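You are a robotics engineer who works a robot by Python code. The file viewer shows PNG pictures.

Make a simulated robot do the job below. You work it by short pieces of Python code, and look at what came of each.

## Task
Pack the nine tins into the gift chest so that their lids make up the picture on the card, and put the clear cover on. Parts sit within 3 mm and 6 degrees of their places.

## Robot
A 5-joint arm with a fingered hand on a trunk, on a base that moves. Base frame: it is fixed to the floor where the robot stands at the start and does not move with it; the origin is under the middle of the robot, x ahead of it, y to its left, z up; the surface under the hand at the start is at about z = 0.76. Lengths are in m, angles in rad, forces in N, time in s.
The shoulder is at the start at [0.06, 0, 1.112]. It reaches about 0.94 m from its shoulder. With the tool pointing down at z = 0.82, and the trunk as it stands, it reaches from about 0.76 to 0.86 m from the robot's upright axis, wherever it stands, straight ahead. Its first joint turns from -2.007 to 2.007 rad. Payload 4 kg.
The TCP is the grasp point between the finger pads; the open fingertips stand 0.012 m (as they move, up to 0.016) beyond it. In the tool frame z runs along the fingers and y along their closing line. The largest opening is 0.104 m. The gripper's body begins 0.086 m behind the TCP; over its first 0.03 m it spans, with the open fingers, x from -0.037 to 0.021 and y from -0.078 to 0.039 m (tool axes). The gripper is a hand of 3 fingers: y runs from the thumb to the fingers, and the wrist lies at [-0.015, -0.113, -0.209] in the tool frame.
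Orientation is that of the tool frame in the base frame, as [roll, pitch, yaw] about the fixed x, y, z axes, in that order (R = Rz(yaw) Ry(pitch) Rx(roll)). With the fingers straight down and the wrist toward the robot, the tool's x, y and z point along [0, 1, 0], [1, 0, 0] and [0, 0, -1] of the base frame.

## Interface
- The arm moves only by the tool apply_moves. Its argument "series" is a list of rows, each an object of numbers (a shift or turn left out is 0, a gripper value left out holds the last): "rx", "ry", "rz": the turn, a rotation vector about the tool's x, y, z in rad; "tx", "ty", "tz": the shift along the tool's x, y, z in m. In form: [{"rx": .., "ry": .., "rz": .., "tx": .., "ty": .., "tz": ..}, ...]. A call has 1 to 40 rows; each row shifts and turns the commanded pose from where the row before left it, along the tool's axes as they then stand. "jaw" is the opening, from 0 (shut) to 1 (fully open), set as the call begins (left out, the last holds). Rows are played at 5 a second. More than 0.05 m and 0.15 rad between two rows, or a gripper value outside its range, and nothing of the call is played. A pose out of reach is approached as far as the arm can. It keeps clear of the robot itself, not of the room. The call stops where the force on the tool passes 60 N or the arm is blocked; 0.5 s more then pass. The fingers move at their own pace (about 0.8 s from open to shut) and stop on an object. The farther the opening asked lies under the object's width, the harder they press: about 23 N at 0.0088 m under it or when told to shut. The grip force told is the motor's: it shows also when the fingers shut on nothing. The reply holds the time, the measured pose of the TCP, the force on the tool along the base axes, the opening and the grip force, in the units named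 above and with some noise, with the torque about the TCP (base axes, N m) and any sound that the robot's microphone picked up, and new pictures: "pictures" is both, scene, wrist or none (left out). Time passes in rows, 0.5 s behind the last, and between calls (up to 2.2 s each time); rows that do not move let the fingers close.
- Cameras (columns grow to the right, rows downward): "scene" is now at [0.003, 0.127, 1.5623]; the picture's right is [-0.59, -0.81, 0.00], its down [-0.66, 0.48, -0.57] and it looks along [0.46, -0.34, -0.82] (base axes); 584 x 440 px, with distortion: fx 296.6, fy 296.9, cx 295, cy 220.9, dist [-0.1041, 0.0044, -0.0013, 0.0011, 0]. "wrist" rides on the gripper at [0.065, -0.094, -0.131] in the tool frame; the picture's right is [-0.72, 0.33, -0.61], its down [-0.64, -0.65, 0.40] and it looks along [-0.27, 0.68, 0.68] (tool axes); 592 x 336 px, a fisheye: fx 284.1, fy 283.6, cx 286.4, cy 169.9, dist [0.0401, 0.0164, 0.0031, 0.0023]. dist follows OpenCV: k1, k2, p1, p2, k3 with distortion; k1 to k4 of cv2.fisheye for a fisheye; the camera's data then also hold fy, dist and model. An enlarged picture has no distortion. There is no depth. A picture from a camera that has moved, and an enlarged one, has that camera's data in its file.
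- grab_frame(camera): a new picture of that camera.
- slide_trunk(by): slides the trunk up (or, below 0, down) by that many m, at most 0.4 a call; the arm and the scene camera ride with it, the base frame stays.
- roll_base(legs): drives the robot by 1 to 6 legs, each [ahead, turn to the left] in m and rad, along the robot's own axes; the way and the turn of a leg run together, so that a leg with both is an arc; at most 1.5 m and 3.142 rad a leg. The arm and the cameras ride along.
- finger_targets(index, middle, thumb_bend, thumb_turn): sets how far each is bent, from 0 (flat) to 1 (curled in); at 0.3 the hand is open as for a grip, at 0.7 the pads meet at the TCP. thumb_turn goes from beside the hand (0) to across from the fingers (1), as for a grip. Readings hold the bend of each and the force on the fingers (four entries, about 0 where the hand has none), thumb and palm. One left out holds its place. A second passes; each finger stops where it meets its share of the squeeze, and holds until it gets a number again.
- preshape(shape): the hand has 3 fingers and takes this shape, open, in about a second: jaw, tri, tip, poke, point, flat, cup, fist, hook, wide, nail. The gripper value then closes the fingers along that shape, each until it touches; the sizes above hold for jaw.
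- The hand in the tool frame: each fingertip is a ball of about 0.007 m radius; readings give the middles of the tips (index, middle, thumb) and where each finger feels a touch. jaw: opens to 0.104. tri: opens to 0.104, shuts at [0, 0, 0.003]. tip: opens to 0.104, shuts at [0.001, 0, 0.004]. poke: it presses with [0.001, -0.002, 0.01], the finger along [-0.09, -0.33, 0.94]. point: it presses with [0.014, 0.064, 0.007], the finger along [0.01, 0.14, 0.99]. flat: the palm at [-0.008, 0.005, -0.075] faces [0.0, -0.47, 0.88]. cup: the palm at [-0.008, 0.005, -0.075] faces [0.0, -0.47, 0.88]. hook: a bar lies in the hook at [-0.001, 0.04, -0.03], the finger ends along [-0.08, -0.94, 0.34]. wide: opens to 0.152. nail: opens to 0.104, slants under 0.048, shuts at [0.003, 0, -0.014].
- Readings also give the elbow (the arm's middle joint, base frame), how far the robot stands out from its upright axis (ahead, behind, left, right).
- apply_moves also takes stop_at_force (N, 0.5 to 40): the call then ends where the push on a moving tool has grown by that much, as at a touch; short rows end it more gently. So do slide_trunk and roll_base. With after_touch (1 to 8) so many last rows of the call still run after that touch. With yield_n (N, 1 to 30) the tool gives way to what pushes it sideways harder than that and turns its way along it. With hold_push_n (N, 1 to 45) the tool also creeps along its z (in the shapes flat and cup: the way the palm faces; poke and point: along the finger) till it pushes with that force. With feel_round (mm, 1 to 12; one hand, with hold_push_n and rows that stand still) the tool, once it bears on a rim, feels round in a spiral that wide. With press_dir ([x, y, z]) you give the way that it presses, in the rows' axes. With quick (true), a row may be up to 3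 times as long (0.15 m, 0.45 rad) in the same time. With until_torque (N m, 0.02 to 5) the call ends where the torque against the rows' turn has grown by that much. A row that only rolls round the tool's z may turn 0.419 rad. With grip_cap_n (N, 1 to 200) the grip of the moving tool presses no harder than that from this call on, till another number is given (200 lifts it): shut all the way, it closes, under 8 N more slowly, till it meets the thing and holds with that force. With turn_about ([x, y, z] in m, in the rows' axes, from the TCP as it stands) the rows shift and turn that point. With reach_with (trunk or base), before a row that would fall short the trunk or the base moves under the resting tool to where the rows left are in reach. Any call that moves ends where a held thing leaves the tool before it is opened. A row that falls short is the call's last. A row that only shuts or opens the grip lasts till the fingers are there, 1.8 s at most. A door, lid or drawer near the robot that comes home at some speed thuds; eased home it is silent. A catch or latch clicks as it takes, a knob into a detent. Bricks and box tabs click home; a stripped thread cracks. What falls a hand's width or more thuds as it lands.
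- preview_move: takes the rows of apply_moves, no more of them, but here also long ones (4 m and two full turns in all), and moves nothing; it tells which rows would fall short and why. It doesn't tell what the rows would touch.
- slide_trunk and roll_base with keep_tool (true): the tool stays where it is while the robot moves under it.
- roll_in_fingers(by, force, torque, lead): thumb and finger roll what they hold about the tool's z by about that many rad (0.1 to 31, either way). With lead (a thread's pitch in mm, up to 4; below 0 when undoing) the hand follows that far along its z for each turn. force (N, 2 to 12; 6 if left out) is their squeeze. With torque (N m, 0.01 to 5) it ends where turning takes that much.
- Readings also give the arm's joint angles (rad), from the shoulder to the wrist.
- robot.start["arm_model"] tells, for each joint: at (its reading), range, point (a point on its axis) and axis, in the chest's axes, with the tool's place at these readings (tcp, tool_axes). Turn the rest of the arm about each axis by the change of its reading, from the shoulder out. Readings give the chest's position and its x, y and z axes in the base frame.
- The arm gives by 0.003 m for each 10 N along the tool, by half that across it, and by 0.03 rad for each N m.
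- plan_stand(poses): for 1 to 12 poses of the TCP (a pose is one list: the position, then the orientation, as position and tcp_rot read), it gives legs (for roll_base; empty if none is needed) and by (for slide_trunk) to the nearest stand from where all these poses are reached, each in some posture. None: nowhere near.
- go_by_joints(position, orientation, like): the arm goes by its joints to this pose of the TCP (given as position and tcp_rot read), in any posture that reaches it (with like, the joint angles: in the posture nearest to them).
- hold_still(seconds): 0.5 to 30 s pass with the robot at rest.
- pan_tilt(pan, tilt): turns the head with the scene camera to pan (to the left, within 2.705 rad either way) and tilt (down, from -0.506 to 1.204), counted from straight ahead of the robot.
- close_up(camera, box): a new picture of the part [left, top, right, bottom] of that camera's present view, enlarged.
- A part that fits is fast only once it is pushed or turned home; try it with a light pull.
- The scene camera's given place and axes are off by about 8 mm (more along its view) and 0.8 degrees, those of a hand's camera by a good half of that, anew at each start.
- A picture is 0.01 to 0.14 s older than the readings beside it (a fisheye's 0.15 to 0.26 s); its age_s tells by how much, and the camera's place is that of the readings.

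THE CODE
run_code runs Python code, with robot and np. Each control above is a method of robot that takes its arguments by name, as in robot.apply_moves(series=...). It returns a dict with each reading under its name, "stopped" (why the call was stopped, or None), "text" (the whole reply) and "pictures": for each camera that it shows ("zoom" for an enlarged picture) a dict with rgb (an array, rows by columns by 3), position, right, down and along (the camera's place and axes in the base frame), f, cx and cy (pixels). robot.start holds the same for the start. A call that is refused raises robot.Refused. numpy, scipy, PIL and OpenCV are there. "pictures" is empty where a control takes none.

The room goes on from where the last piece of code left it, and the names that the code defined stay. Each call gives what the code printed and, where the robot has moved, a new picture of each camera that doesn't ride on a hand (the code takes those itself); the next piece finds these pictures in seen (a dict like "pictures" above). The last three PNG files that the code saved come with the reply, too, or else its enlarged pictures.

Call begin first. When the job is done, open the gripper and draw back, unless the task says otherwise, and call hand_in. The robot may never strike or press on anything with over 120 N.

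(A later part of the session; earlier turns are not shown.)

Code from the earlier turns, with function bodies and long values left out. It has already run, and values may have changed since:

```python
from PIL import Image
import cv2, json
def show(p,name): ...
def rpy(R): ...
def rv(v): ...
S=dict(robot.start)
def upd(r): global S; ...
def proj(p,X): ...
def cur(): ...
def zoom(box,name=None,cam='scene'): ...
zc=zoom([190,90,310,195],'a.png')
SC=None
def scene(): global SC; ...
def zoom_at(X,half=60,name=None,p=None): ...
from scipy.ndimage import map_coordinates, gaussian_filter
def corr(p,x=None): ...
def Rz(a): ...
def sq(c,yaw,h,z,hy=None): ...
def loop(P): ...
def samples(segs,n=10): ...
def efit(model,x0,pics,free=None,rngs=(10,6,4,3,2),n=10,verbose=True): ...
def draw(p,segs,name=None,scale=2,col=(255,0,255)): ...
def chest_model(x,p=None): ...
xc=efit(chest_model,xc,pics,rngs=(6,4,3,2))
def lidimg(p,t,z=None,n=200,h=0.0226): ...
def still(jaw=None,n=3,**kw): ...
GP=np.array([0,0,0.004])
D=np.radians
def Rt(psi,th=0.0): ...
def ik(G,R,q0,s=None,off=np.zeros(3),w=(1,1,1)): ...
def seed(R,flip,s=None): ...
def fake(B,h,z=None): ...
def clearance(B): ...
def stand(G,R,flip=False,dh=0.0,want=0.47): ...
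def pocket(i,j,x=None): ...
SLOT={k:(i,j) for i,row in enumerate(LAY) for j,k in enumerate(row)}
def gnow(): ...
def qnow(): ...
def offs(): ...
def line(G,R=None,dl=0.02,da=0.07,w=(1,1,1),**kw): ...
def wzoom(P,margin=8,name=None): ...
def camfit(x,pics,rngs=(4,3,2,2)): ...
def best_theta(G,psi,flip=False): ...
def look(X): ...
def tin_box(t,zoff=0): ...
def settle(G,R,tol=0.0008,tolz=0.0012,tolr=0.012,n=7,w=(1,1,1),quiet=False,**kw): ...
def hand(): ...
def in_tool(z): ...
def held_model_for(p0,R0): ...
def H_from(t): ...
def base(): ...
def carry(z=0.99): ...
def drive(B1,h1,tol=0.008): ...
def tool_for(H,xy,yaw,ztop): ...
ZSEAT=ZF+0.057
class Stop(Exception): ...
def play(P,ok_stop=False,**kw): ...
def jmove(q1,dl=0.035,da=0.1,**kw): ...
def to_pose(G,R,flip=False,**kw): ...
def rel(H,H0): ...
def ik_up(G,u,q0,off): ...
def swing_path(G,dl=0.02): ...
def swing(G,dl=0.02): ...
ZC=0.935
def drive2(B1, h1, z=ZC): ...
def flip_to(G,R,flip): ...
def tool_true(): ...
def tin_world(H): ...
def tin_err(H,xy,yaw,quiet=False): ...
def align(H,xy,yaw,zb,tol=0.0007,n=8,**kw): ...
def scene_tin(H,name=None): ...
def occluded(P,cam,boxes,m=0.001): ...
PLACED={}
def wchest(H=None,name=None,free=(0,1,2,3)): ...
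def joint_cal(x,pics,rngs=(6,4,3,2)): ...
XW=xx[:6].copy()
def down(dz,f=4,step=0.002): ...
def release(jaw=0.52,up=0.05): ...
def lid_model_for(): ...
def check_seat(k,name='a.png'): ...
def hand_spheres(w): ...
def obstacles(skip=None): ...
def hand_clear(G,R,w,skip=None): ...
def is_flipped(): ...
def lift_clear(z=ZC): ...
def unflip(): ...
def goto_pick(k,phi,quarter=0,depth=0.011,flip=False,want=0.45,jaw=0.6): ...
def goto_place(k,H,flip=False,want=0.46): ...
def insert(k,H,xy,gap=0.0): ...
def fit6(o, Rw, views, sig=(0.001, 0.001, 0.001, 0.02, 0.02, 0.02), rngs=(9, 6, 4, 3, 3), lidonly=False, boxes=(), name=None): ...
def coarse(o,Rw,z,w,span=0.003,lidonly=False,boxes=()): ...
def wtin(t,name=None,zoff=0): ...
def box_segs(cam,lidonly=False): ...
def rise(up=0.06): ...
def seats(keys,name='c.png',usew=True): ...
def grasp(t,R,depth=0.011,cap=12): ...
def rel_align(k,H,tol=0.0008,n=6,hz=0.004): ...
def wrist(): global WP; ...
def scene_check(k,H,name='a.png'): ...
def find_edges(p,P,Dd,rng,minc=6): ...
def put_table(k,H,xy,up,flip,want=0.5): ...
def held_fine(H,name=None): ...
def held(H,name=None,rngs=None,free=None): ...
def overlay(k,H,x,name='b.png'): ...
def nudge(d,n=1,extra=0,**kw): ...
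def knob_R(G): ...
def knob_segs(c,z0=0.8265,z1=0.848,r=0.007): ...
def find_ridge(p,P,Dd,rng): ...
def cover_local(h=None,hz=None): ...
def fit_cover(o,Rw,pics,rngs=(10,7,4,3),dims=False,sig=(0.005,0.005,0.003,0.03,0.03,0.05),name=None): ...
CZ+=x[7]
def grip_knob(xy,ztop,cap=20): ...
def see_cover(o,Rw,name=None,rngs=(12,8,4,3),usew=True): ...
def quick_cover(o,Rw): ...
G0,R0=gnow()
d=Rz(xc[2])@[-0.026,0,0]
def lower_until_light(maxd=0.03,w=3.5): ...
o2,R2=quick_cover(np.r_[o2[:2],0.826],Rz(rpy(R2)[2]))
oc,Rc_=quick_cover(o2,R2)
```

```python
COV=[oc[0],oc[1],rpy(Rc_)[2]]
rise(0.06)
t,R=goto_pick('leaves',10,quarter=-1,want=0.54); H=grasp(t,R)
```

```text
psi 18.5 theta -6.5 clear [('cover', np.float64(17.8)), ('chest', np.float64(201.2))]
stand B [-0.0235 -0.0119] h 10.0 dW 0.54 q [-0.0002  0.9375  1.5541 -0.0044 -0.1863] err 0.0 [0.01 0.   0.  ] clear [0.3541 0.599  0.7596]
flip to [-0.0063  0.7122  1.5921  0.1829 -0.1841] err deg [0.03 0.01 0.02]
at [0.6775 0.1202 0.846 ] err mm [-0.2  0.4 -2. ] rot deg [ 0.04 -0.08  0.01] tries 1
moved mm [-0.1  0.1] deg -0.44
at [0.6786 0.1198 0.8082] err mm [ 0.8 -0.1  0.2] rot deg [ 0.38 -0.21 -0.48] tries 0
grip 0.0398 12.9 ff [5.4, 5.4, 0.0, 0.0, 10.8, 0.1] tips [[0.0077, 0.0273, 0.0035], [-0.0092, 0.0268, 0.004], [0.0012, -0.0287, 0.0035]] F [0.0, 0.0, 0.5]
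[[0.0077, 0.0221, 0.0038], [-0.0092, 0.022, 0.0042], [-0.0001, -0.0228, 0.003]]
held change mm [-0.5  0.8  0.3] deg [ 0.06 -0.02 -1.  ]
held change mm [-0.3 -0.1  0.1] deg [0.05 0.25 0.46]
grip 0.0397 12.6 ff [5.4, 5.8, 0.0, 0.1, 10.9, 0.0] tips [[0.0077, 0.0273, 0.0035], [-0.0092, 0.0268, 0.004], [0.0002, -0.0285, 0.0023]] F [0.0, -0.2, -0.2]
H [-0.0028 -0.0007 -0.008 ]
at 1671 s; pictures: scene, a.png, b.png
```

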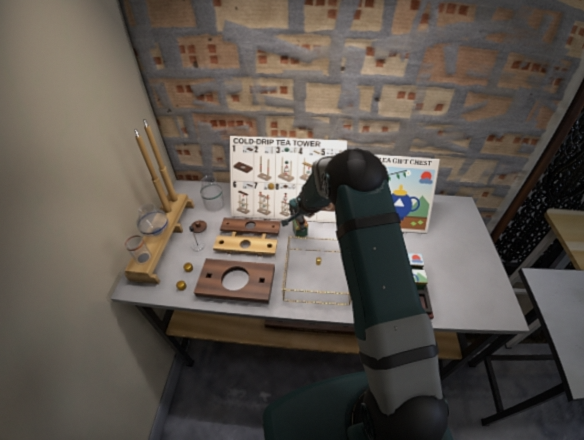

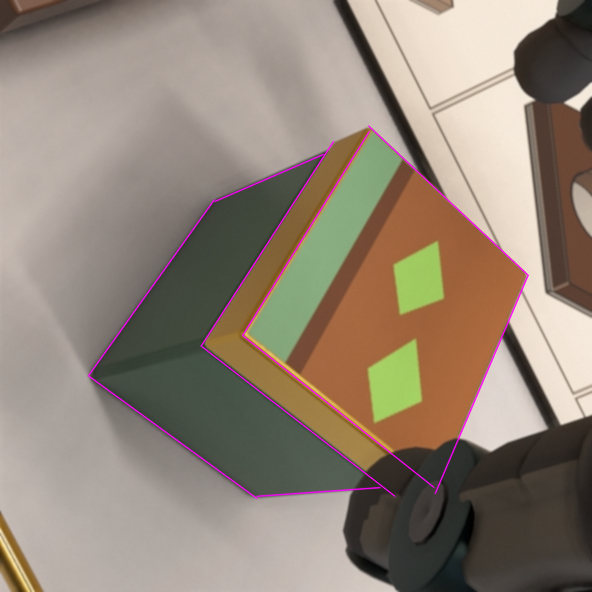

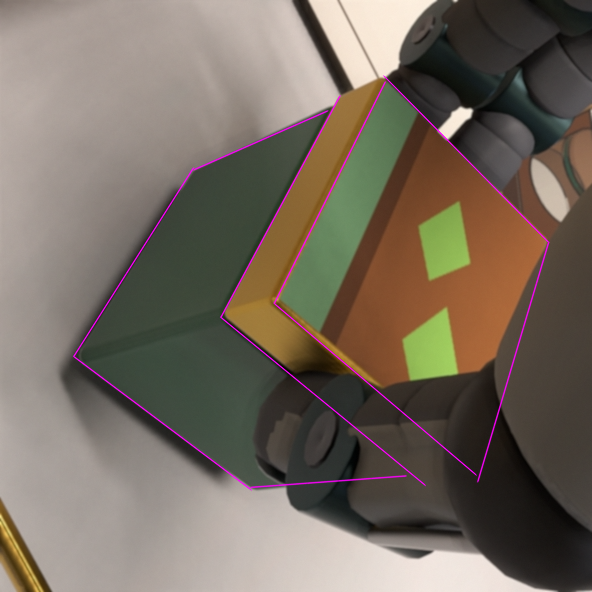

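```python
put_table('leaves',H,(0.36,-0.35),D(106.5),False,want=0.48)
t,R=goto_pick('leaves',-62,quarter=2); H=grasp(t,R)
```

```text
clear [('chest', np.float64(62.0)), ('mount', np.float64(68.1))]
stand B [-0.2847 -0.4592] h 9.0 dW 0.48 q [-0.0002  0.8298  1.8063 -0.1526 -0.1701] err 0.0 [0.01 0.   0.  ] clear [0.5648 0.3682 1.2328]
drove: err mm [-0.7  0.1] deg -0.15 grip 0.0375
flip to [-0.0017  0.6028  1.8385  0.042  -0.1703] err deg [0. 0. 0.]
held change mm [ 0.2 -0.6  0.1] deg [-0.09 -0.52  0.27]
tin bottom off mm [-2.2  0.7] z 0.7747 rot deg [ 0.02 -0.1   0.91] F [0.3, 0.1, -0.7]
   stopped in row 8: the force on the tool changed by as much as was asked; the commanded pose now lies on the row's line, as far along as the tool got
tin bottom off mm [-0.2  1.4] z 0.7635 rot deg [ 0.08 -0.23  0.89] F [-0.4, 0.0, 0.2]
open 0.0583 [0.1, 0.0, 0.0, 0.0, 0.1, 0.1] [0.1, 0.0, -0.1]
moved mm [-0.7 -0.3] deg 0.19
leaves [ 0.3591 -0.3489] 107.58393386826708
psi -72.4 theta 8.0 clear [('chest', np.float64(51.8)), ('mount', np.float64(83.4))]
stand B [0.01   0.2579] h -62.0 dW 0.52 q [-0.0002  0.9117  1.638  -0.0668  0.2285] err 0.0 [ 0.   -0.01  0.  ] clear [0.3502 0.8649 0.4877]
drove: err mm [-3.7  0.8] deg 0.02 grip 0.0583
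flip to [-0.003   0.6837  1.6617  0.137   0.2339] err deg [ 0. -0.  0.]
at [ 0.3592 -0.3493  0.8484] err mm [ 0.2 -0.4  0.4] rot deg [-0.02 -0.05 -0.29] tries 1
moved mm [ 1.3 -1.2] deg 0.42
at [ 0.3605 -0.3496  0.8076] err mm [ 0.8 -0.1 -0.4] rot deg [0.05 0.15 0.08] tries 0
grip 0.0404 11.7 ff [5.3, 5.3, 0.0, 0.1, 10.7, 0.0] tips [[0.0075, 0.0274, 0.0042], [-0.0076, 0.0265, 0.0039], [0.0001, -0.0277, 0.0032]] F [-0.3, -0.3, 0.6]
[[0.0088, 0.0224, 0.004], [-0.008, 0.0228, 0.0043], [-0.0001, -0.023, 0.0031]]
held change mm [-0.6 -1.1  0.3] deg [-0.07 -0.11  0.58]
held change mm [0.  0.  0.2] deg [ 0.12 -0.1   0.02]
grip 0.0404 11.7 ff [5.2, 5.4, 0.0, 0.0, 10.7, 0.0] tips [[0.0075, 0.0274, 0.0042], [-0.0076, 0.0265, 0.0039], [0.0001, -0.0277, 0.0032]] F [-0.4, 1.1, -1.6]
H [ 0.0001  0.0003 -0.0069]
at 1789 s; pictures: scene, c.png, a.png, b.png
```

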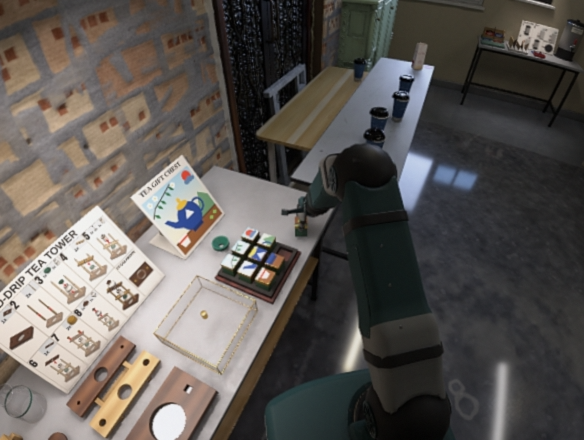

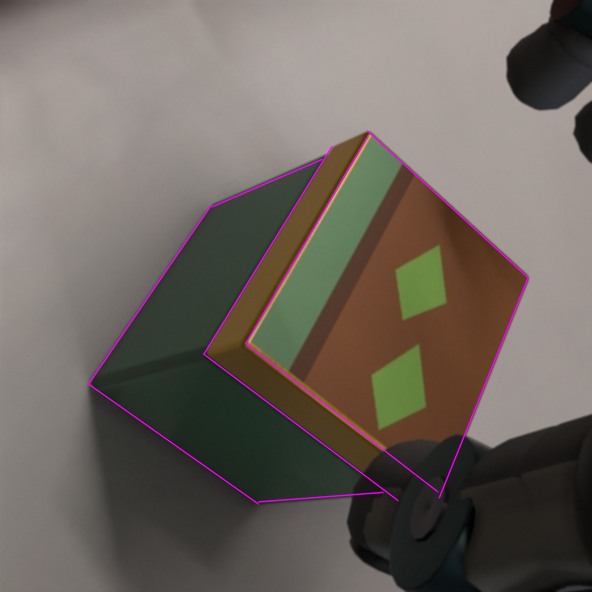

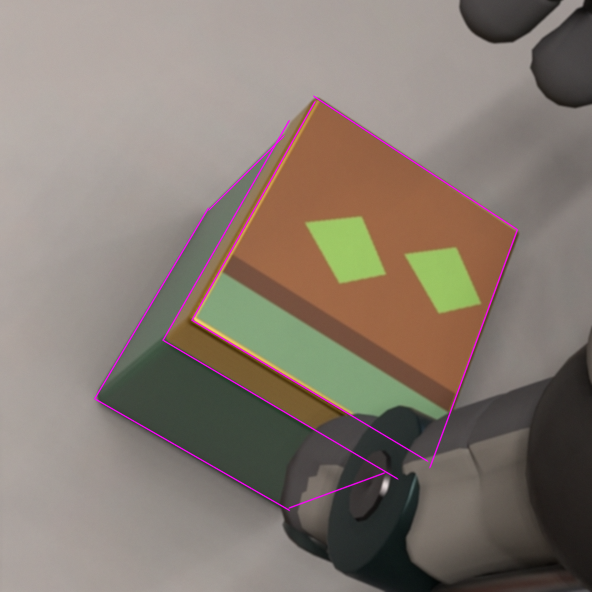

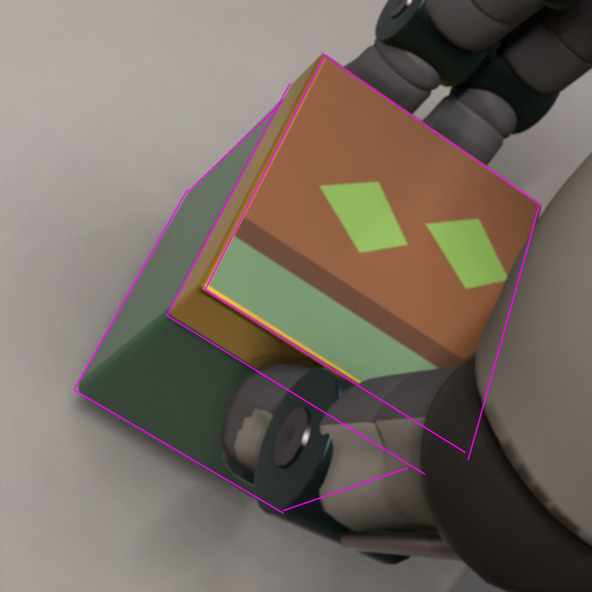

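```python
k='leaves'; flip=True; xy=pocket(*SLOT[k]); Gp,Rp=tool_for(H,xy,xc[2],ZSEAT)
print('clearance by height',[(dz,hand_clear(Gp+[0,0,dz/1000],Rp,0.046,k)[0]) for dz in (0,4,8,12)])
B1,h1=stand(Gp,Rp,flip,want=0.52); drive2(B1,h1); look(np.r_[xy,0.8])
u=np.array([np.cos(h1),np.sin(h1)]); B,h=base(); d=np.linalg.norm(Gp[:2]-B)-0.06; ex=max(0,0.46-d)
swing(np.r_[Gp[:2]+u*ex,ZC]); flip_to(np.r_[Gp[:2]+u*ex*0.5,0.92],Rp,flip); H=held(H)
Gp,Rp=tool_for(H,xy,xc[2],ZSEAT+0.057+0.008); line(Gp,Rp,dl=0.012); settle(Gp,Rp,tol=0.002,tolz=0.003,quiet=True)
xy=xy+[0.0006,-0.0008]; align(H,xy,xc[2],ZSEAT+0.006,tol=0.0015)
r=nudge([0,0,-(ZSEAT-xc[3])],n=10,stop_at_force=4); assert not r['stopped']
H=held(H); align(H,xy,xc[2],xc[3]+0.004,stop_at_force=4); overlay(k,H,xc)
o,Rw=tin_world(H); scene(); zs=corr(zoom_at(o-[0,0,0.03],49)); zs['rgb']=(255*(zs['rgb']/255.)**0.6).astype(np.uint8)
draw(zs,[(o+Rw@a,o+Rw@b_) for a,b_ in box_segs(Rw.T@(zs['position']-o))]+loop(sq(pocket(*SLOT[k]),xc[2],xc[5],xc[3]))+loop(sq(xc[:2],xc[2],xc[6],xc[3])),'a.png');
```

```text
clearance by height [(0, ('mount', np.float64(-4.0))), (4, ('mount', np.float64(-2.6))), (8, ('mount', np.float64(-1.4))), (12, ('mount', np.float64(0.3)))]
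stand B [-0.082 -0.226] h 3.3 dW 0.52 q [-0.0002  0.8757  1.6496  1.2766 -2.9108] err 0.0 [-0. -0.  0.] clear [0.3888 0.4033 0.9787]
drove: err mm [ 2.3 -0.7] deg -0.15 grip 0.0375
flip to [-0.0052  0.7448  1.546   1.5112 -2.9083] err deg [-0.1  -0.01  0.08]
held change mm [-0.1 -0.3  0.1] deg [ 0.05 -0.14 -0.18]
tin bottom off mm [ 0.1 -0.6] z 0.8415 rot deg [ 0.03 -0.04 -0.03] F [-0.6, 0.7, -0.6]
held change mm [-0.  -0.1  0.1] deg [ 0.02 -0.06 -0.  ]
tin bottom off mm [-0.4 -0.2] z 0.799 rot deg [ 0.01 -0.02 -0.06] F [0.1, -0.2, -0.5]
at 1862 s; pictures: scene, b.png, a.png
```

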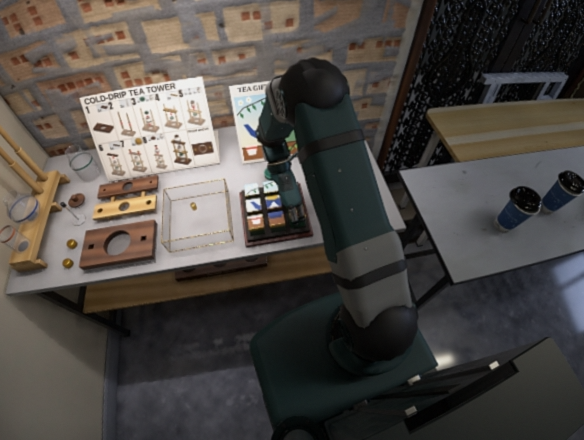

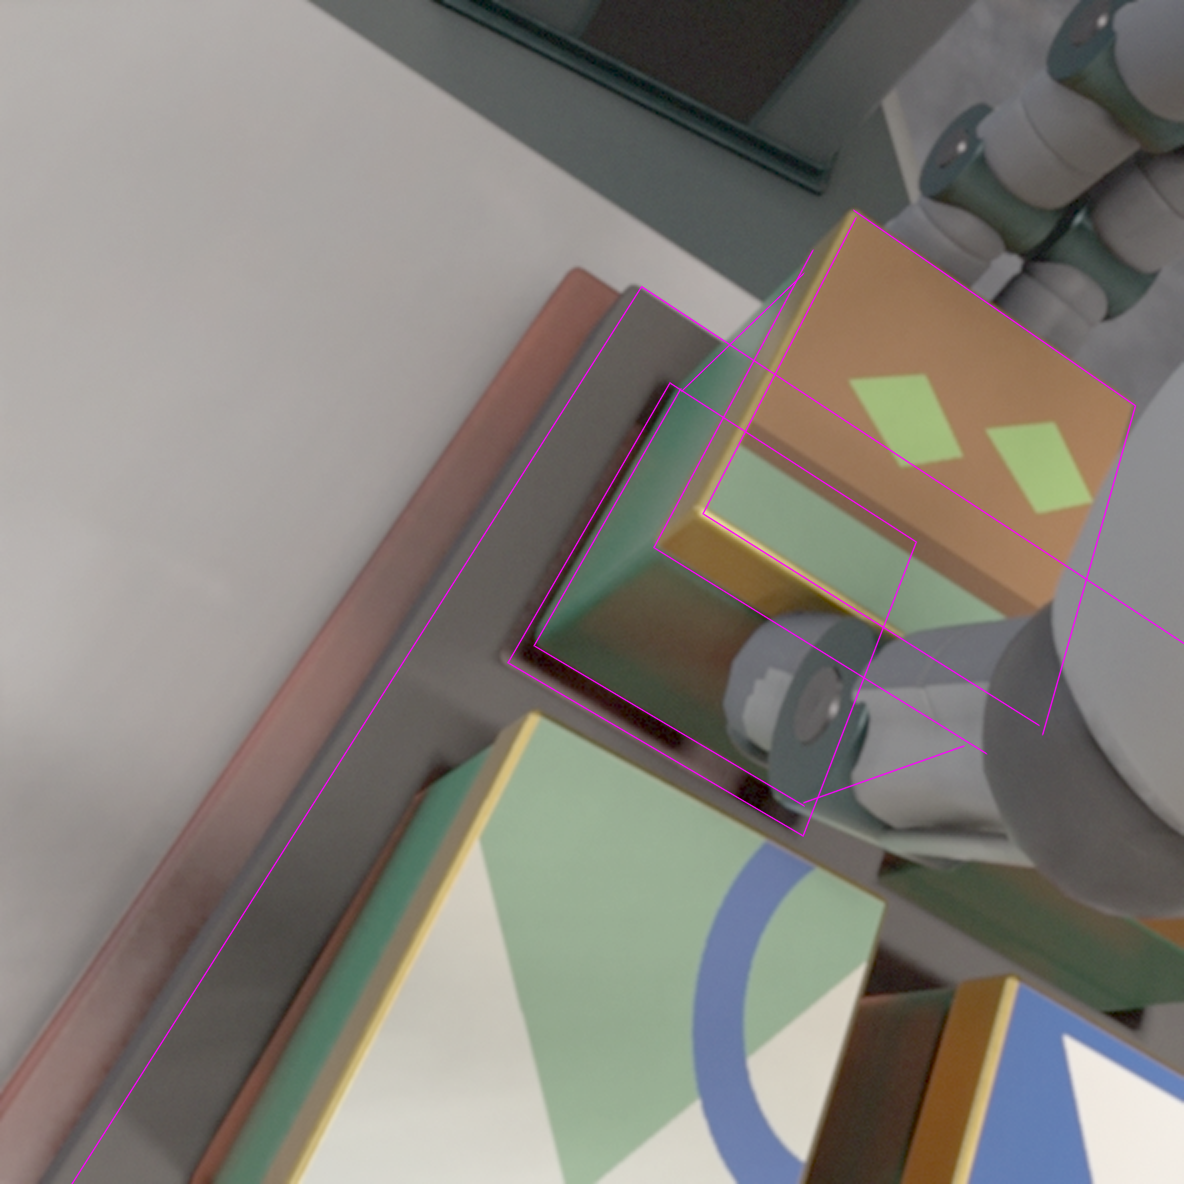

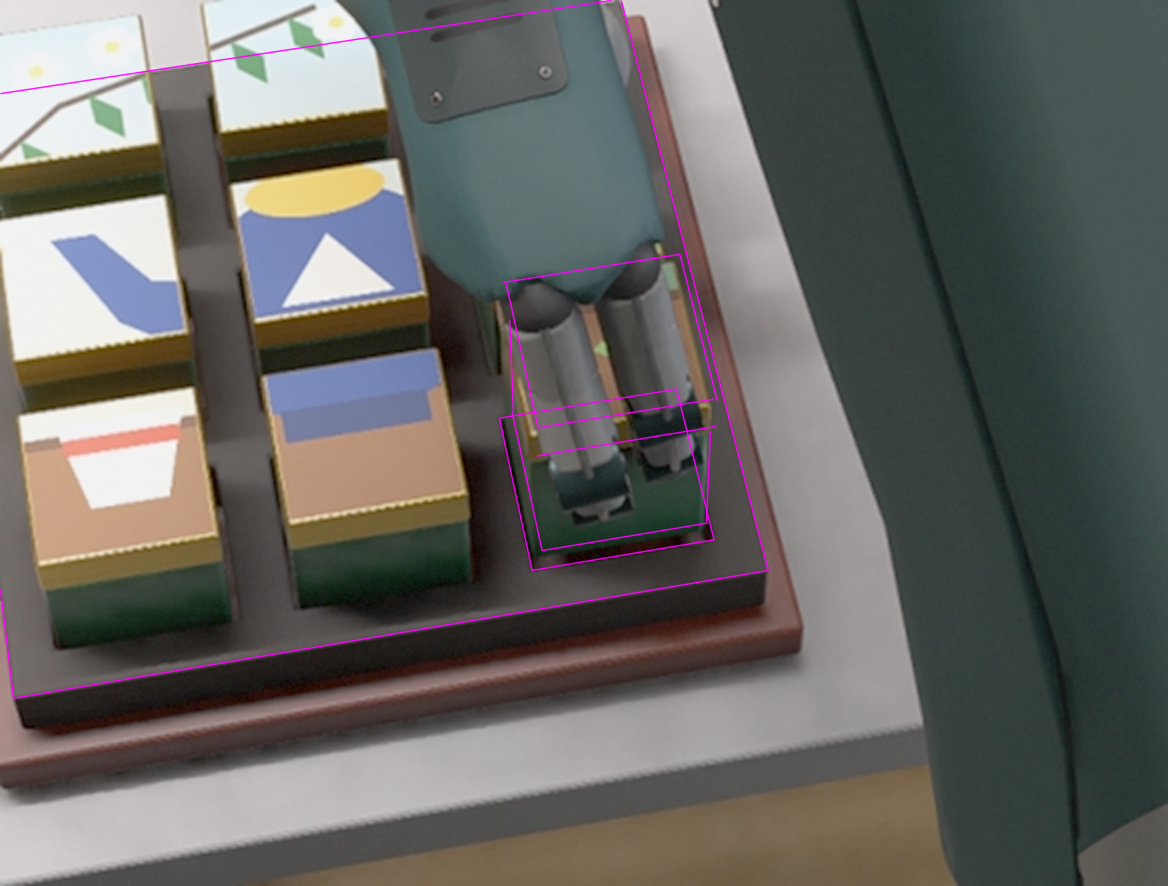

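```python
insert('leaves',H,xy,gap=0.0100)
r=still(jaw=0.455,n=4); hand(); print(r.get('touch')); rise(); PLACED['leaves']=np.r_[pocket(*SLOT['leaves']),xc[2]]
unflip(); swing([0.40,-0.50,0.96]); look(np.r_[xc[:2],0.8]); wrist(); scene(); V1=corr(zoom_at(np.r_[xc[:2],0.81],56,'a.png'))
Image.fromarray(np.hstack([lidimg(V1,xc[:3],ZSEAT,600,0.0915),cv2.warpPerspective(zc['rgb'],cv2.getPerspectiveTransform(np.float32([(140,159),(385,78),(452,318),(234,412)]),np.float32([(0,0),(600,0),(600,600),(0,600)])),(600,600))])).save('b.png')
```

```text
tin bottom off mm [-0.5 -0.7] z 0.7883 rot deg [ 0.02 -0.08 -0.08] F [-0.6, -0.2, -0.9]
tin bottom off mm [ 1.5 -0.4] z 0.7869 rot deg [-0.01 -0.12 -0.05] F [-0.9, -0.5, -1.3]
grip 0.0399 12.0 ff [5.0, 6.1, 0.0, 0.1, 11.1, 0.0] tips [[0.0089, 0.0254, 0.0043], [-0.0088, 0.0257, 0.0032], [-0.0002, -0.0278, 0.003]] F [-0.9, -0.5, -1.3]
grip 0.0463 0.0 ff [0.1, 0.0, 0.0, 0.0, 0.4, 0.1] tips [[0.0093, 0.0304, 0.0038], [-0.0079, 0.0287, 0.003], [0.0003, -0.0309, 0.003]] F [-0.3, 1.5, 0.8]
[None, None, [-0.0006, -0.0394, 0.0021]]
flip to [ 0.0768  0.2723  2.3054 -0.0802 -0.0711] err deg [-2.45  0.05 -1.66]
at 1883 s; pictures: scene, a.png, b.png
```

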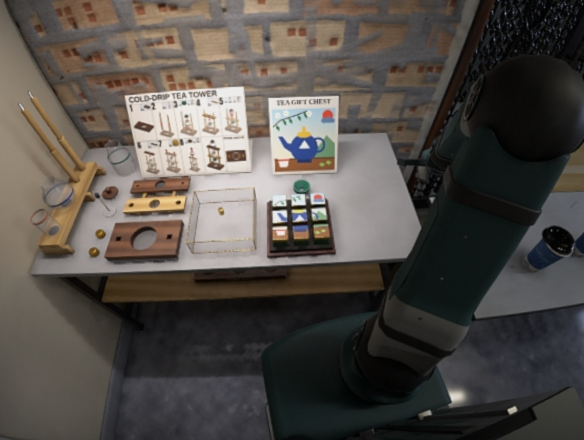

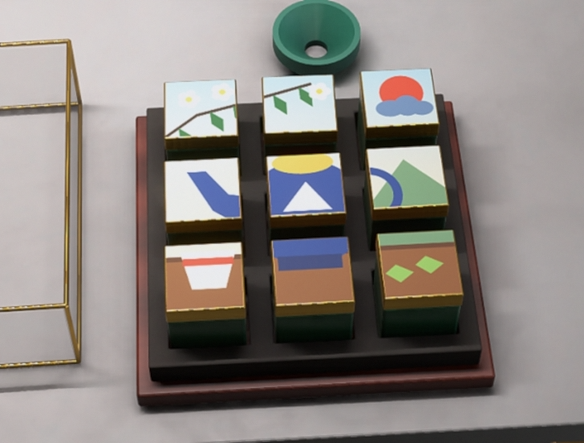

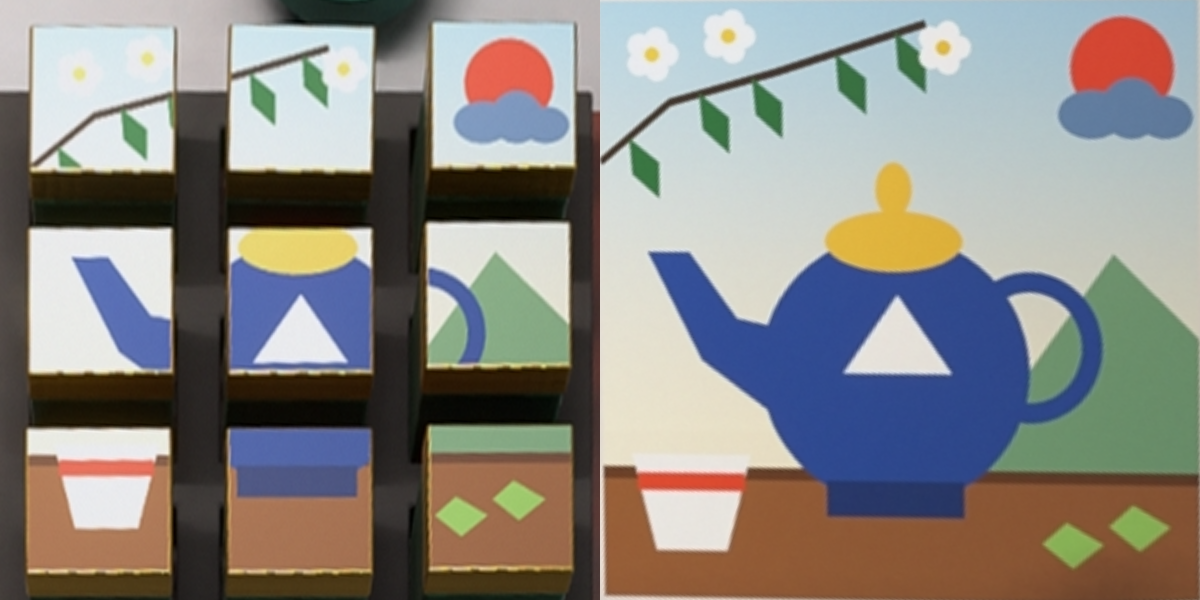

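```python
Gk=np.r_[oc[:2],0.838]; B1,h1=stand(Gk,Rt(D(-20)),want=0.45); drive2(B1,h1)
swing([0.30,-0.30,0.96]) if False else None
q=qnow(); q[0]=1.0; jmove(q); look(np.r_[xc[:2],0.8]); wrist(); scene(); V2=corr(zoom_at(np.r_[xc[:2],0.81],56,'a.png'))
def all_seats(VV):
    for k in SLOT:
        xy=pocket(*SLOT[k]); boxes=[(np.r_[pocket(*SLOT[j]),ZSEAT],Rz(xc[2])) for j in SLOT if j!=k]
        o,Rw,x=fit6(np.r_[xy,ZSEAT],Rz(xc[2]),[(v,None,0.7) for v in VV],sig=(0.003,0.003,0.003,0.03,0.03,0.05),rngs=(8,6,4,4,4),lidonly=True,boxes=boxes)
        print(f'{k:8s} seat mm',(x[:3]*1000).round(1),'deg',np.degrees(x[3:]).round(1))
all_seats([V1,V2])
for v in (V1,V2): efit(lambda x,p:chest_model(x)[2:4],xc,[v],free=[0,1],rngs=(4,3,2))
```

```text
stand B [-0.0899  0.2682] h -20.0 dW 0.45 q [-0.0002  0.7044  1.9407 -0.1494  0.0001] err 0.0 [ 0.01 -0.    0.  ] clear [0.4507 0.8858 0.4883]
drove: err mm [ 2.5 -1.1] deg -0.03 grip 0.0481
flowers  seat mm [-1.2 -0.3  0.9] deg [ 0.7 -0.5  0.5]
branch   seat mm [-0.9  0.2  0.8] deg [ 0.2 -1.1 -0.6]
sun      seat mm [ 0.5 -0.7  0.5] deg [ 0.4 -0.4  0.9]
spout    seat mm [-0.8 -0.2  0.1] deg [-0.1 -1.   0.4]
center   seat mm [-1.   0.3  0.3] deg [-0.9 -1.5  0. ]
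mount    seat mm [0.6 0.9 0.7] deg [ 0.3 -1.1  0.7]
cup      seat mm [-0.7  0.4 -0.2] deg [-0.5 -1.2  0.2]
foot     seat mm [-0.9  0.5  0.2] deg [-1.2 -1.4 -0.2]
leaves   seat mm [-0.4  0.3  0.8] deg [-0.8 -1.1 -0.2]
fit [ 0.4461 -0.1677 -0.1139  0.7943  0.061   0.0237  0.0963] n 20 of 20 med 0.25
fit [ 0.4459 -0.1677 -0.1139  0.7943  0.061   0.0237  0.0963] n 20 of 20 med 0.0
at 1928 s; pictures: scene, a.png
```

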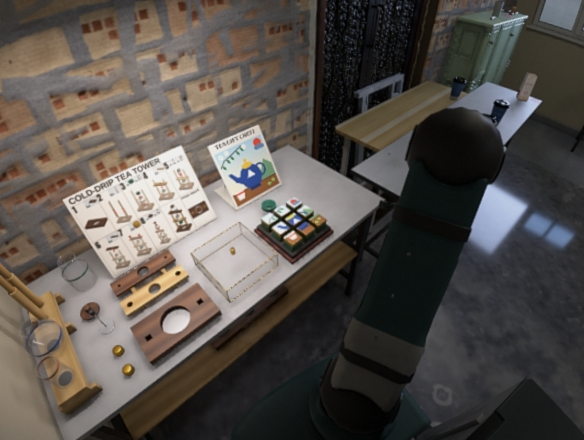

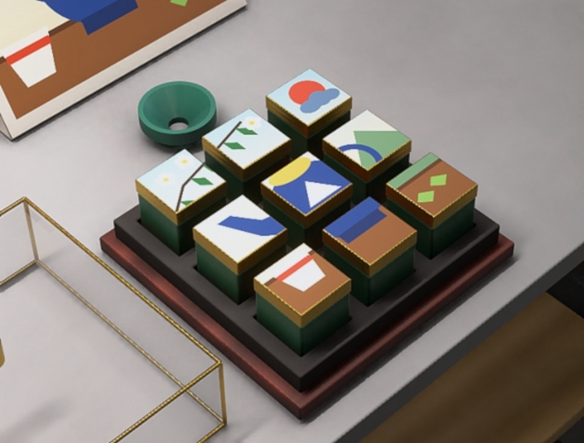

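```python
q=qnow(); q[0]=0.0; jmove(q); look(Gk); still(jaw=0.3,n=1)
Rk=knob_R(Gk); flip_to(np.r_[Gk[:2],0.90],Rk,False); wrist(); oc,Rc_=quick_cover(oc,Rc_)
def grip_knob(xy,ztop,jaw=0.045,cap=200,R=None):
    G=np.r_[np.array(xy)+[0.0005,0],ztop+0.0125]; Rk=knob_R(G) if R is None else R; G[:2]-=Rk[:2,1]*0.0012
    settle(G+[0,0,0.022],Rk,tol=0.001,tolz=0.003); line(G,Rk,dl=0.004,stop_at_force=4); settle(G,Rk,tol=0.0008,stop_at_force=4)
    still(jaw=0.16,n=3,grip_cap_n=cap); hand(); r=still(jaw=jaw,n=8); hand(); print(r.get('touch'))
grip_knob(oc[:2],oc[2]); o2,R2=quick_cover(oc,Rc_)
```

```text
flip to [-0.0008  0.5587  1.9595 -0.0226  0.0001] err deg [-0.  0. -0.]
cover [0.5004 0.0694 0.8264] rpy deg [-0.   -0.   -5.73] n [180] 
at [0.4996 0.069  0.8613] err mm [-0.2 -0.8  0.4] rot deg [-0.21 -0.08  0.16] tries 1
at [0.4992 0.07   0.8392] err mm [-0.6  0.2  0.3] rot deg [0.16 0.1  0.11] tries 4
grip 0.0166 2.9 ff [0.2, 0.8, 0.0, 0.0, 1.6, 0.1] tips [[0.0077, 0.0144, 0.0043], [-0.0087, 0.0133, 0.0034], [0.0015, -0.0112, 0.0021]] F [-2.0, 0.3, -0.1]
grip 0.012 19.0 ff [6.3, 7.6, 0.1, 0.0, 14.3, 0.0] tips [[0.0085, 0.0114, 0.0033], [-0.0081, 0.0121, 0.0031], [0.0008, -0.0102, 0.002]] F [0.3, 1.2, 0.8]
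[[0.0049, 0.0079, 0.0034], [-0.0061, 0.0087, 0.0035], [0.0, -0.0045, 0.0015]]
cover [0.5011 0.0689 0.8266] rpy deg [ 0.01  0.01 -5.75] n [148]
at 1946 s; pictures: scene, 1877_zoom.png, 1887_zoom.png
```

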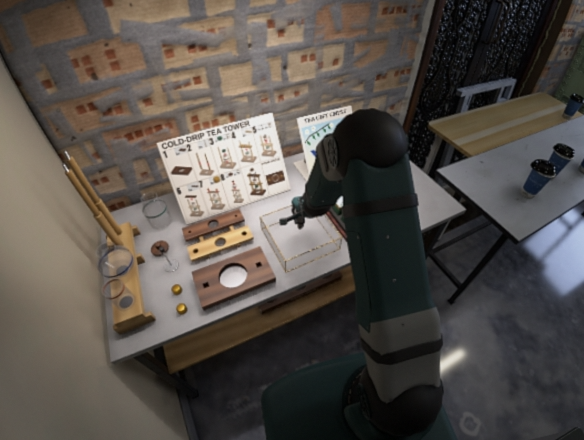

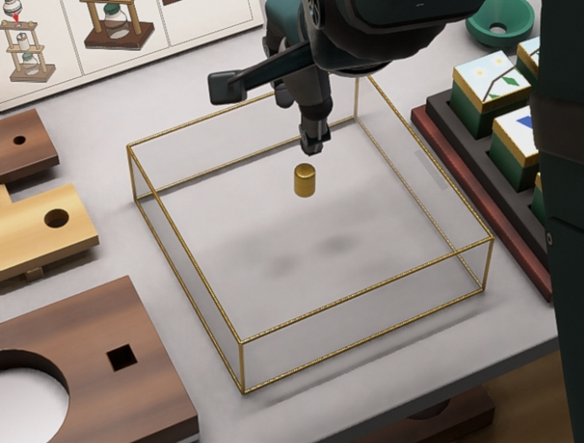

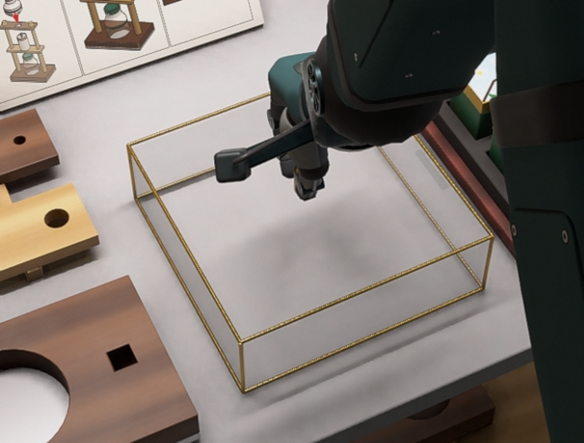

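```python
nudge([0,0,0.014],n=7); o2=o2+[0,0,0.013]
for i in range(12):
    upd(robot.hold_still(seconds=2.5)); o2,R2=quick_cover(o2,R2); print('    ',S['finger forces'],S['fingertips'],S['gripper_force'],S['grip_width'])
show(SC,'a.png')
```

```text
cover [0.5012 0.0695 0.8394] rpy deg [ 1.26  2.19 -4.59] n [151] 
     [7.1, 10.3, 0.0, 0.0, 14.8, 0.0] [[0.0085, 0.0114, 0.0033], [-0.0092, 0.0136, 0.0028], [0.0011, -0.0083, 0.0019]] 18.4 0.0116
cover [0.501  0.0695 0.8394] rpy deg [ 1.08  1.53 -1.83] n [152] 
     [5.5, 8.9, 0.0, 0.0, 13.1, 0.0] [[0.0092, 0.0105, 0.0033], [-0.0096, 0.0133, 0.0035], [0.0, -0.0098, 0.002]] 17.8 0.0114
cover [0.501  0.0697 0.8395] rpy deg [ 1.04  1.46 -2.72] n [151] 
     [6.0, 8.3, 0.0, 0.0, 12.9, 0.0] [[0.0092, 0.0105, 0.0033], [-0.0096, 0.0133, 0.0035], [0.0009, -0.0102, 0.0026]] 17.4 0.0114
cover [0.501  0.07   0.8394] rpy deg [ 0.98  1.1  -7.33] n [151] 
     [7.1, 8.4, 0.1, 0.0, 12.9, 0.0] [[0.0082, 0.0118, 0.0028], [-0.0094, 0.0127, 0.004], [0.0018, -0.0107, 0.0018]] 17.7 0.0114
cover [0.5009 0.0698 0.8393] rpy deg [ 1.21  1.15 -5.79] n [151] 
     [6.6, 9.6, 0.0, 0.0, 13.4, 0.0] [[0.0073, 0.0104, 0.0035], [-0.0094, 0.0127, 0.004], [0.0006, -0.0094, 0.0024]] 17.8 0.0114
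cover [0.5006 0.0695 0.8394] rpy deg [ 1.36  1.3  -1.51] n [152] 
     [5.8, 10.7, 0.1, 0.1, 13.5, 0.1] [[0.0073, 0.0104, 0.0035], [-0.0094, 0.0123, 0.0047], [0.0003, -0.0092, 0.0021]] 17.3 0.011
cover [0.501  0.0692 0.8394] rpy deg [ 0.56  1.62 -3.25] n [151] 
     [6.8, 9.7, 0.0, 0.1, 13.3, 0.0] [[0.0078, 0.0125, 0.0025], [-0.0094, 0.0114, 0.0032], [0.0017, -0.0095, 0.0023]] 18.8 0.0116
cover [0.5008 0.0694 0.8393] rpy deg [ 0.62  1.51 -3.  ] n [151] 
     [6.6, 9.3, 0.0, 0.0, 12.9, 0.0] [[0.0088, 0.0106, 0.003], [-0.0077, 0.013, 0.002], [0.0017, -0.0095, 0.0023]] 17.4 0.0111
cover [0.5009 0.0693 0.8393] rpy deg [ 0.39  1.74 -2.4 ] n [151] 
     [6.6, 9.3, 0.1, 0.0, 12.9, 0.0] [[0.0088, 0.0106, 0.003], [-0.008, 0.013, 0.0027], [0.0017, -0.0095, 0.0023]] 16.8 0.0111
cover [0.5008 0.0695 0.8393] rpy deg [ 0.37  1.9  -3.2 ] n [152] 
     [6.9, 9.0, 0.1, 0.1, 12.9, 0.0] [[0.0088, 0.0106, 0.003], [-0.008, 0.013, 0.0027], [0.0017, -0.0095, 0.0023]] 17.4 0.0114
cover [0.5008 0.0694 0.8393] rpy deg [ 0.37  1.9  -3.2 ] n [151] 
     [6.9, 8.9, 0.1, 0.1, 12.9, 0.1] [[0.0088, 0.0106, 0.003], [-0.008, 0.013, 0.0027], [0.0017, -0.0095, 0.0023]] 17.7 0.0114
cover [0.5009 0.0694 0.8393] rpy deg [ 0.37  1.89 -3.2 ] n [152] 
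     [6.9, 9.0, 0.0, 0.1, 12.8, 0.0] [[0.0088, 0.0106, 0.003], [-0.008, 0.013, 0.0027], [0.0017, -0.0095, 0.0023]] 17.7 0.0114
at 1978 s; pictures: scene, a.png
```

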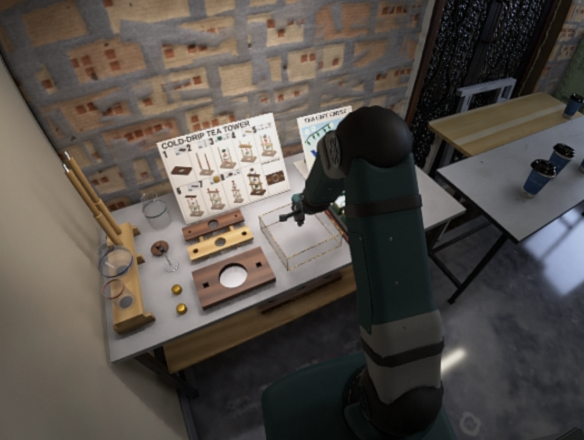

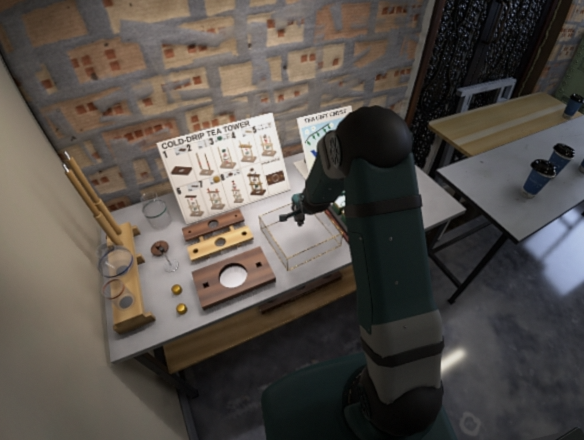

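```python
last=None
for i in range(20):
    upd(robot.hold_still(seconds=1.0))
    if S['fingertips']!=last: print(i,S['fingertips'],S['finger forces'],S['bend']); last=S['fingertips']
o2,R2=quick_cover(o2,R2)
for d in (0.02,-0.02,0.02,-0.02):
    nudge([0,0,d],n=5); o2,R2=quick_cover(o2+[0,0,d],R2); print('    ',S['fingertips'])
show(SC,'a.png')
```

```text
0 [[0.0088, 0.0106, 0.003], [-0.008, 0.013, 0.0027], [0.0017, -0.0095, 0.0023]] [6.9, 9.0, 0.0, 0.1, 12.9, 0.0] [0.67, 0.66, 0.67, 1.0]
7 [[0.0087, 0.0113, 0.0041], [-0.0092, 0.0122, 0.0029], [0.0017, -0.0095, 0.0023]] [7.2, 7.4, 0.0, 0.0, 12.3, 0.0] [0.67, 0.67, 0.67, 1.0]
9 [[0.0093, 0.0102, 0.0026], [-0.0092, 0.0122, 0.0029], [0.0017, -0.0095, 0.0023]] [8.6, 9.2, 0.1, 0.0, 13.5, 0.1] [0.67, 0.66, 0.67, 1.0]
10 [[0.0093, 0.0102, 0.0026], [-0.0083, 0.0137, 0.0047], [-0.0001, -0.0097, 0.0018]] [6.8, 8.0, 0.0, 0.1, 13.3, 0.0] [0.68, 0.66, 0.67, 1.0]
11 [[0.0093, 0.0102, 0.0026], [-0.0093, 0.0139, 0.0025], [0.0015, -0.0105, 0.0021]] [7.5, 8.9, 0.0, 0.1, 13.4, 0.0] [0.68, 0.66, 0.67, 1.0]
17 [[0.0073, 0.0126, 0.0026], [-0.0093, 0.0139, 0.0025], [0.0015, -0.0105, 0.0021]] [8.0, 9.5, 0.1, 0.1, 13.3, 0.0] [0.68, 0.66, 0.67, 1.0]
cover [0.5012 0.0695 0.8391] rpy deg [ 1.56  0.97 -3.46] n [153] 
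cover [0.5025 0.0694 0.8581] rpy deg [ 1.49  0.8  -3.46] n [154] 
     [[0.0073, 0.0126, 0.0026], [-0.0093, 0.0139, 0.0025], [0.0015, -0.0105, 0.0021]]
cover [0.5017 0.0691 0.8397] rpy deg [ 1.55  0.86 -3.56] n [152] 
     [[0.0073, 0.0126, 0.0026], [-0.0093, 0.0139, 0.0025], [0.0015, -0.0105, 0.0021]]
cover [0.5021 0.0692 0.8578] rpy deg [ 1.26  2.57 -2.29] n [156] 
     [[0.0073, 0.0126, 0.0026], [-0.0093, 0.0139, 0.0025], [0.0015, -0.0105, 0.0021]]
cover [0.5008 0.0692 0.8389] rpy deg [ 1.29  2.83 -1.61] n [152] 
     [[0.0073, 0.0126, 0.0026], [-0.0078, 0.0129, 0.0029], [0.0015, -0.0105, 0.0021]]
at 2003 s; pictures: scene, a.png
```

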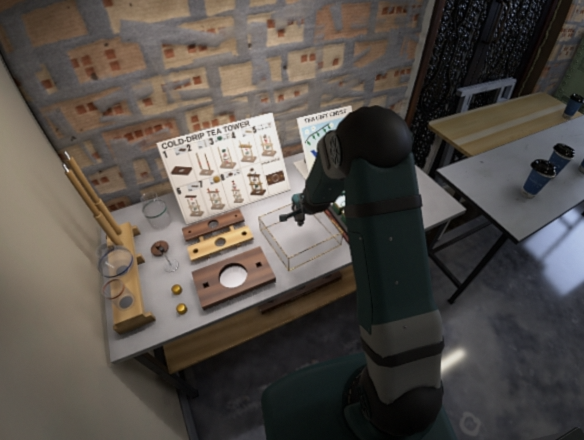

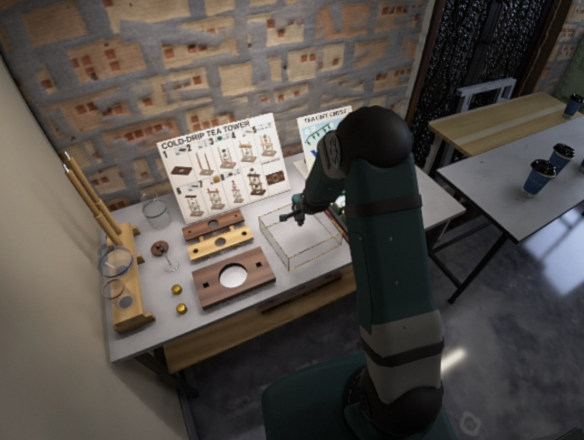

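```python
p,Rr=cur(); HC=(Rr.T@(o2-p),Rr.T@R2); print(HC[0])
def cover_now(name=None,span=0.08):
    global HC
    p,Rr=cur(); o=p+Rr@HC[0]; Rw=Rr@HC[1]; scene(); z=corr(zoom_at(o-[0,0,0.03],62))
    a=z['rgb'].astype(np.float32); y=np.minimum(a[...,0],a[...,1]*1.2)-a[...,2]
    th=y-cv2.morphologyEx(y,cv2.MORPH_OPEN,np.ones((7,7),np.uint8)); g=gaussian_filter(np.minimum(th,45),1.5); P,_=samples(cover_local(),14); piv=o+Rw@[0,0,0.012]; best=(-1,)
    for dy in np.arange(-span,span+1e-6,0.008):
        for dr in (-0.03,-0.015,0,0.015,0.03):
            for dp in (-0.03,-0.015,0,0.015,0.03):
                Rn=rv([dr,dp,dy])@Rw; on=piv-Rn@[0,0,0.012]; uv=proj(z,P@Rn.T+on); sc=map_coordinates(g,[uv[:,1],uv[:,0]],order=1,mode='constant').mean()
                if sc>best[0]: best=(sc,on,Rn)
    on,Rn,x=fit_cover(best[1],best[2],[z],rngs=(6,4,3),sig=(0.002,0.002,0.0007,0.03,0.03,0.05),name=name); assert np.linalg.norm(on-o)<0.006
    HC=(Rr.T@(on-p),Rr.T@Rn); b=on-CZ*Rn[:,2]; low=min((on+Rn@a_)[2] for a_,_ in cover_local())
    print('   rim off chest mm',((b[:2]-xc[:2])*1000).round(1),'z',b[2].round(4),'lowest',low.round(4),'yaw err',np.degrees(rpy(Rn)[2]-xc[2]).round(2),'F',S['force'])
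    return on,Rn,b
phi=D(-23.5); B1,h1=stand(np.r_[xc[:2],0.855],Rt(phi),want=0.43)
G0,_=gnow(); line([G0[0],G0[1],0.94],dl=0.008); drive2(B1,h1,z=0.94); look(np.r_[xc[:2],0.82])
swing([xc[0],xc[1],0.935],dl=0.012); wrist(); hand(); on,Rn,b=cover_now('a.png',span=0.16)
```

```text
[0.0005 0.0015 0.0171]
stand B [-0.1135  0.0587] h -23.5 dW 0.43 q [-0.0002  0.6313  2.0213 -0.1569  0.0001] err 0.0 [ 0.01 -0.    0.01] clear [0.4512 0.6853 0.6992]
drove: err mm [-0.7  2.9] deg -0.21 grip 0.0113
grip 0.0113 17.4 ff [8.8, 11.1, 0.1, 0.0, 12.8, 0.1] tips [[0.0077, 0.0112, 0.0037], [-0.0079, 0.0121, 0.0031], [0.0015, -0.0088, 0.0025]] F [1.1, 0.1, -2.6]
cover [ 0.4474 -0.1676  0.9215] rpy deg [ 5.43  3.31 -4.05] n [156] 
   rim off chest mm [-1.8  6.6] z 0.8585 lowest 0.8432 yaw err 2.48 F [1.1, 0.1, -2.6]
at 2051 s; pictures: scene, a.png
```

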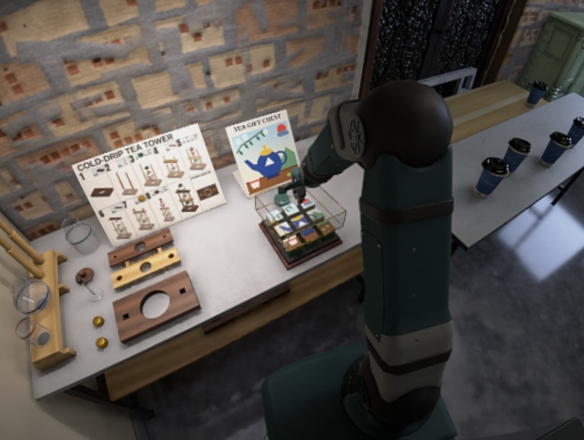

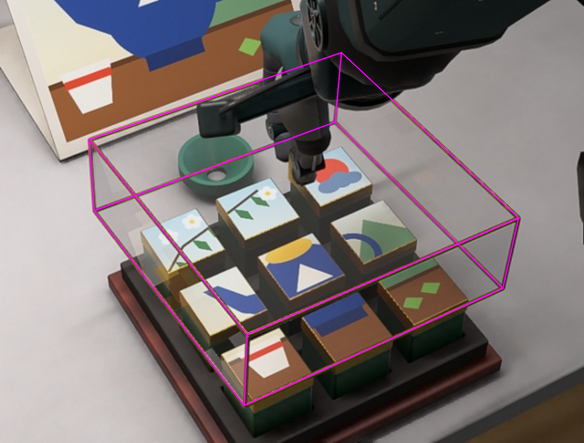

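```python
for i in range(3):
    upd(robot.hold_still(seconds=1.0)); on,Rn,b=cover_now('a.png'); print(S['fingertips'],S['touch'])
wrist(); zoom([200,160,340,320],'b.png','wrist')
def cover_target(zb,dxy=(0,0),dyaw=0):
    Rw=Rz(xc[2]+dyaw)@HC[1].T; p=np.r_[xc[:2]+dxy,zb+CZ]-Rw@HC[0]; return p+Rw@GP,Rw
G,R=cover_target(0.85); print(np.degrees(ik(G,R,qnow(),off=offs())[2])); stand(G,R,want=0.43); print(base())
```

```text
cover [ 0.4474 -0.1678  0.9213] rpy deg [ 5.36  3.35 -4.18] n [156] 
   rim off chest mm [-1.8  6.3] z 0.8583 lowest 0.8431 yaw err 2.35 F [-0.8, -0.2, -4.4]
[[0.0077, 0.0112, 0.0037], [-0.0079, 0.0121, 0.0031], [0.0015, -0.0088, 0.0025]] [[0.0063, 0.0093, 0.0032], [-0.0047, 0.0091, 0.0062], [0.0005, -0.0042, 0.0026]]
cover [ 0.4474 -0.1678  0.9213] rpy deg [ 5.37  3.33 -4.22] n [158] 
   rim off chest mm [-1.8  6.3] z 0.8583 lowest 0.8431 yaw err 2.31 F [-0.2, 0.5, -2.9]
[[0.0077, 0.0112, 0.0037], [-0.0079, 0.0121, 0.0031], [0.0015, -0.0088, 0.0025]] [[0.0057, 0.0097, 0.0033], [-0.0047, 0.0096, 0.0059], [0.0011, -0.0038, 0.0019]]
cover [ 0.4474 -0.1678  0.9212] rpy deg [ 5.37  3.34 -4.2 ] n [156] 
   rim off chest mm [-1.8  6.3] z 0.8582 lowest 0.8431 yaw err 2.33 F [-0.3, 0.8, -2.6]
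[[0.0077, 0.0112, 0.0037], [-0.0079, 0.0121, 0.0031], [0.0015, -0.0088, 0.0025]] [[0.0057, 0.009, 0.0032], [-0.0042, 0.0087, 0.0063], [0.0003, -0.0045, 0.0018]]
[ 3.2344 -1.4185  2.8424]
stand B [-0.0959  0.137 ] h -30.5 dW 0.43 q [-0.0002  0.4802  2.0277 -0.0916 -0.1003] err 0.0 [ 0.01 -0.    0.01] clear [0.4424 0.7578 0.6194]
(array([-0.1142,  0.0614]), np.float64(-0.4125993952499603))
at 2054 s; pictures: scene, a.png, b.png
```

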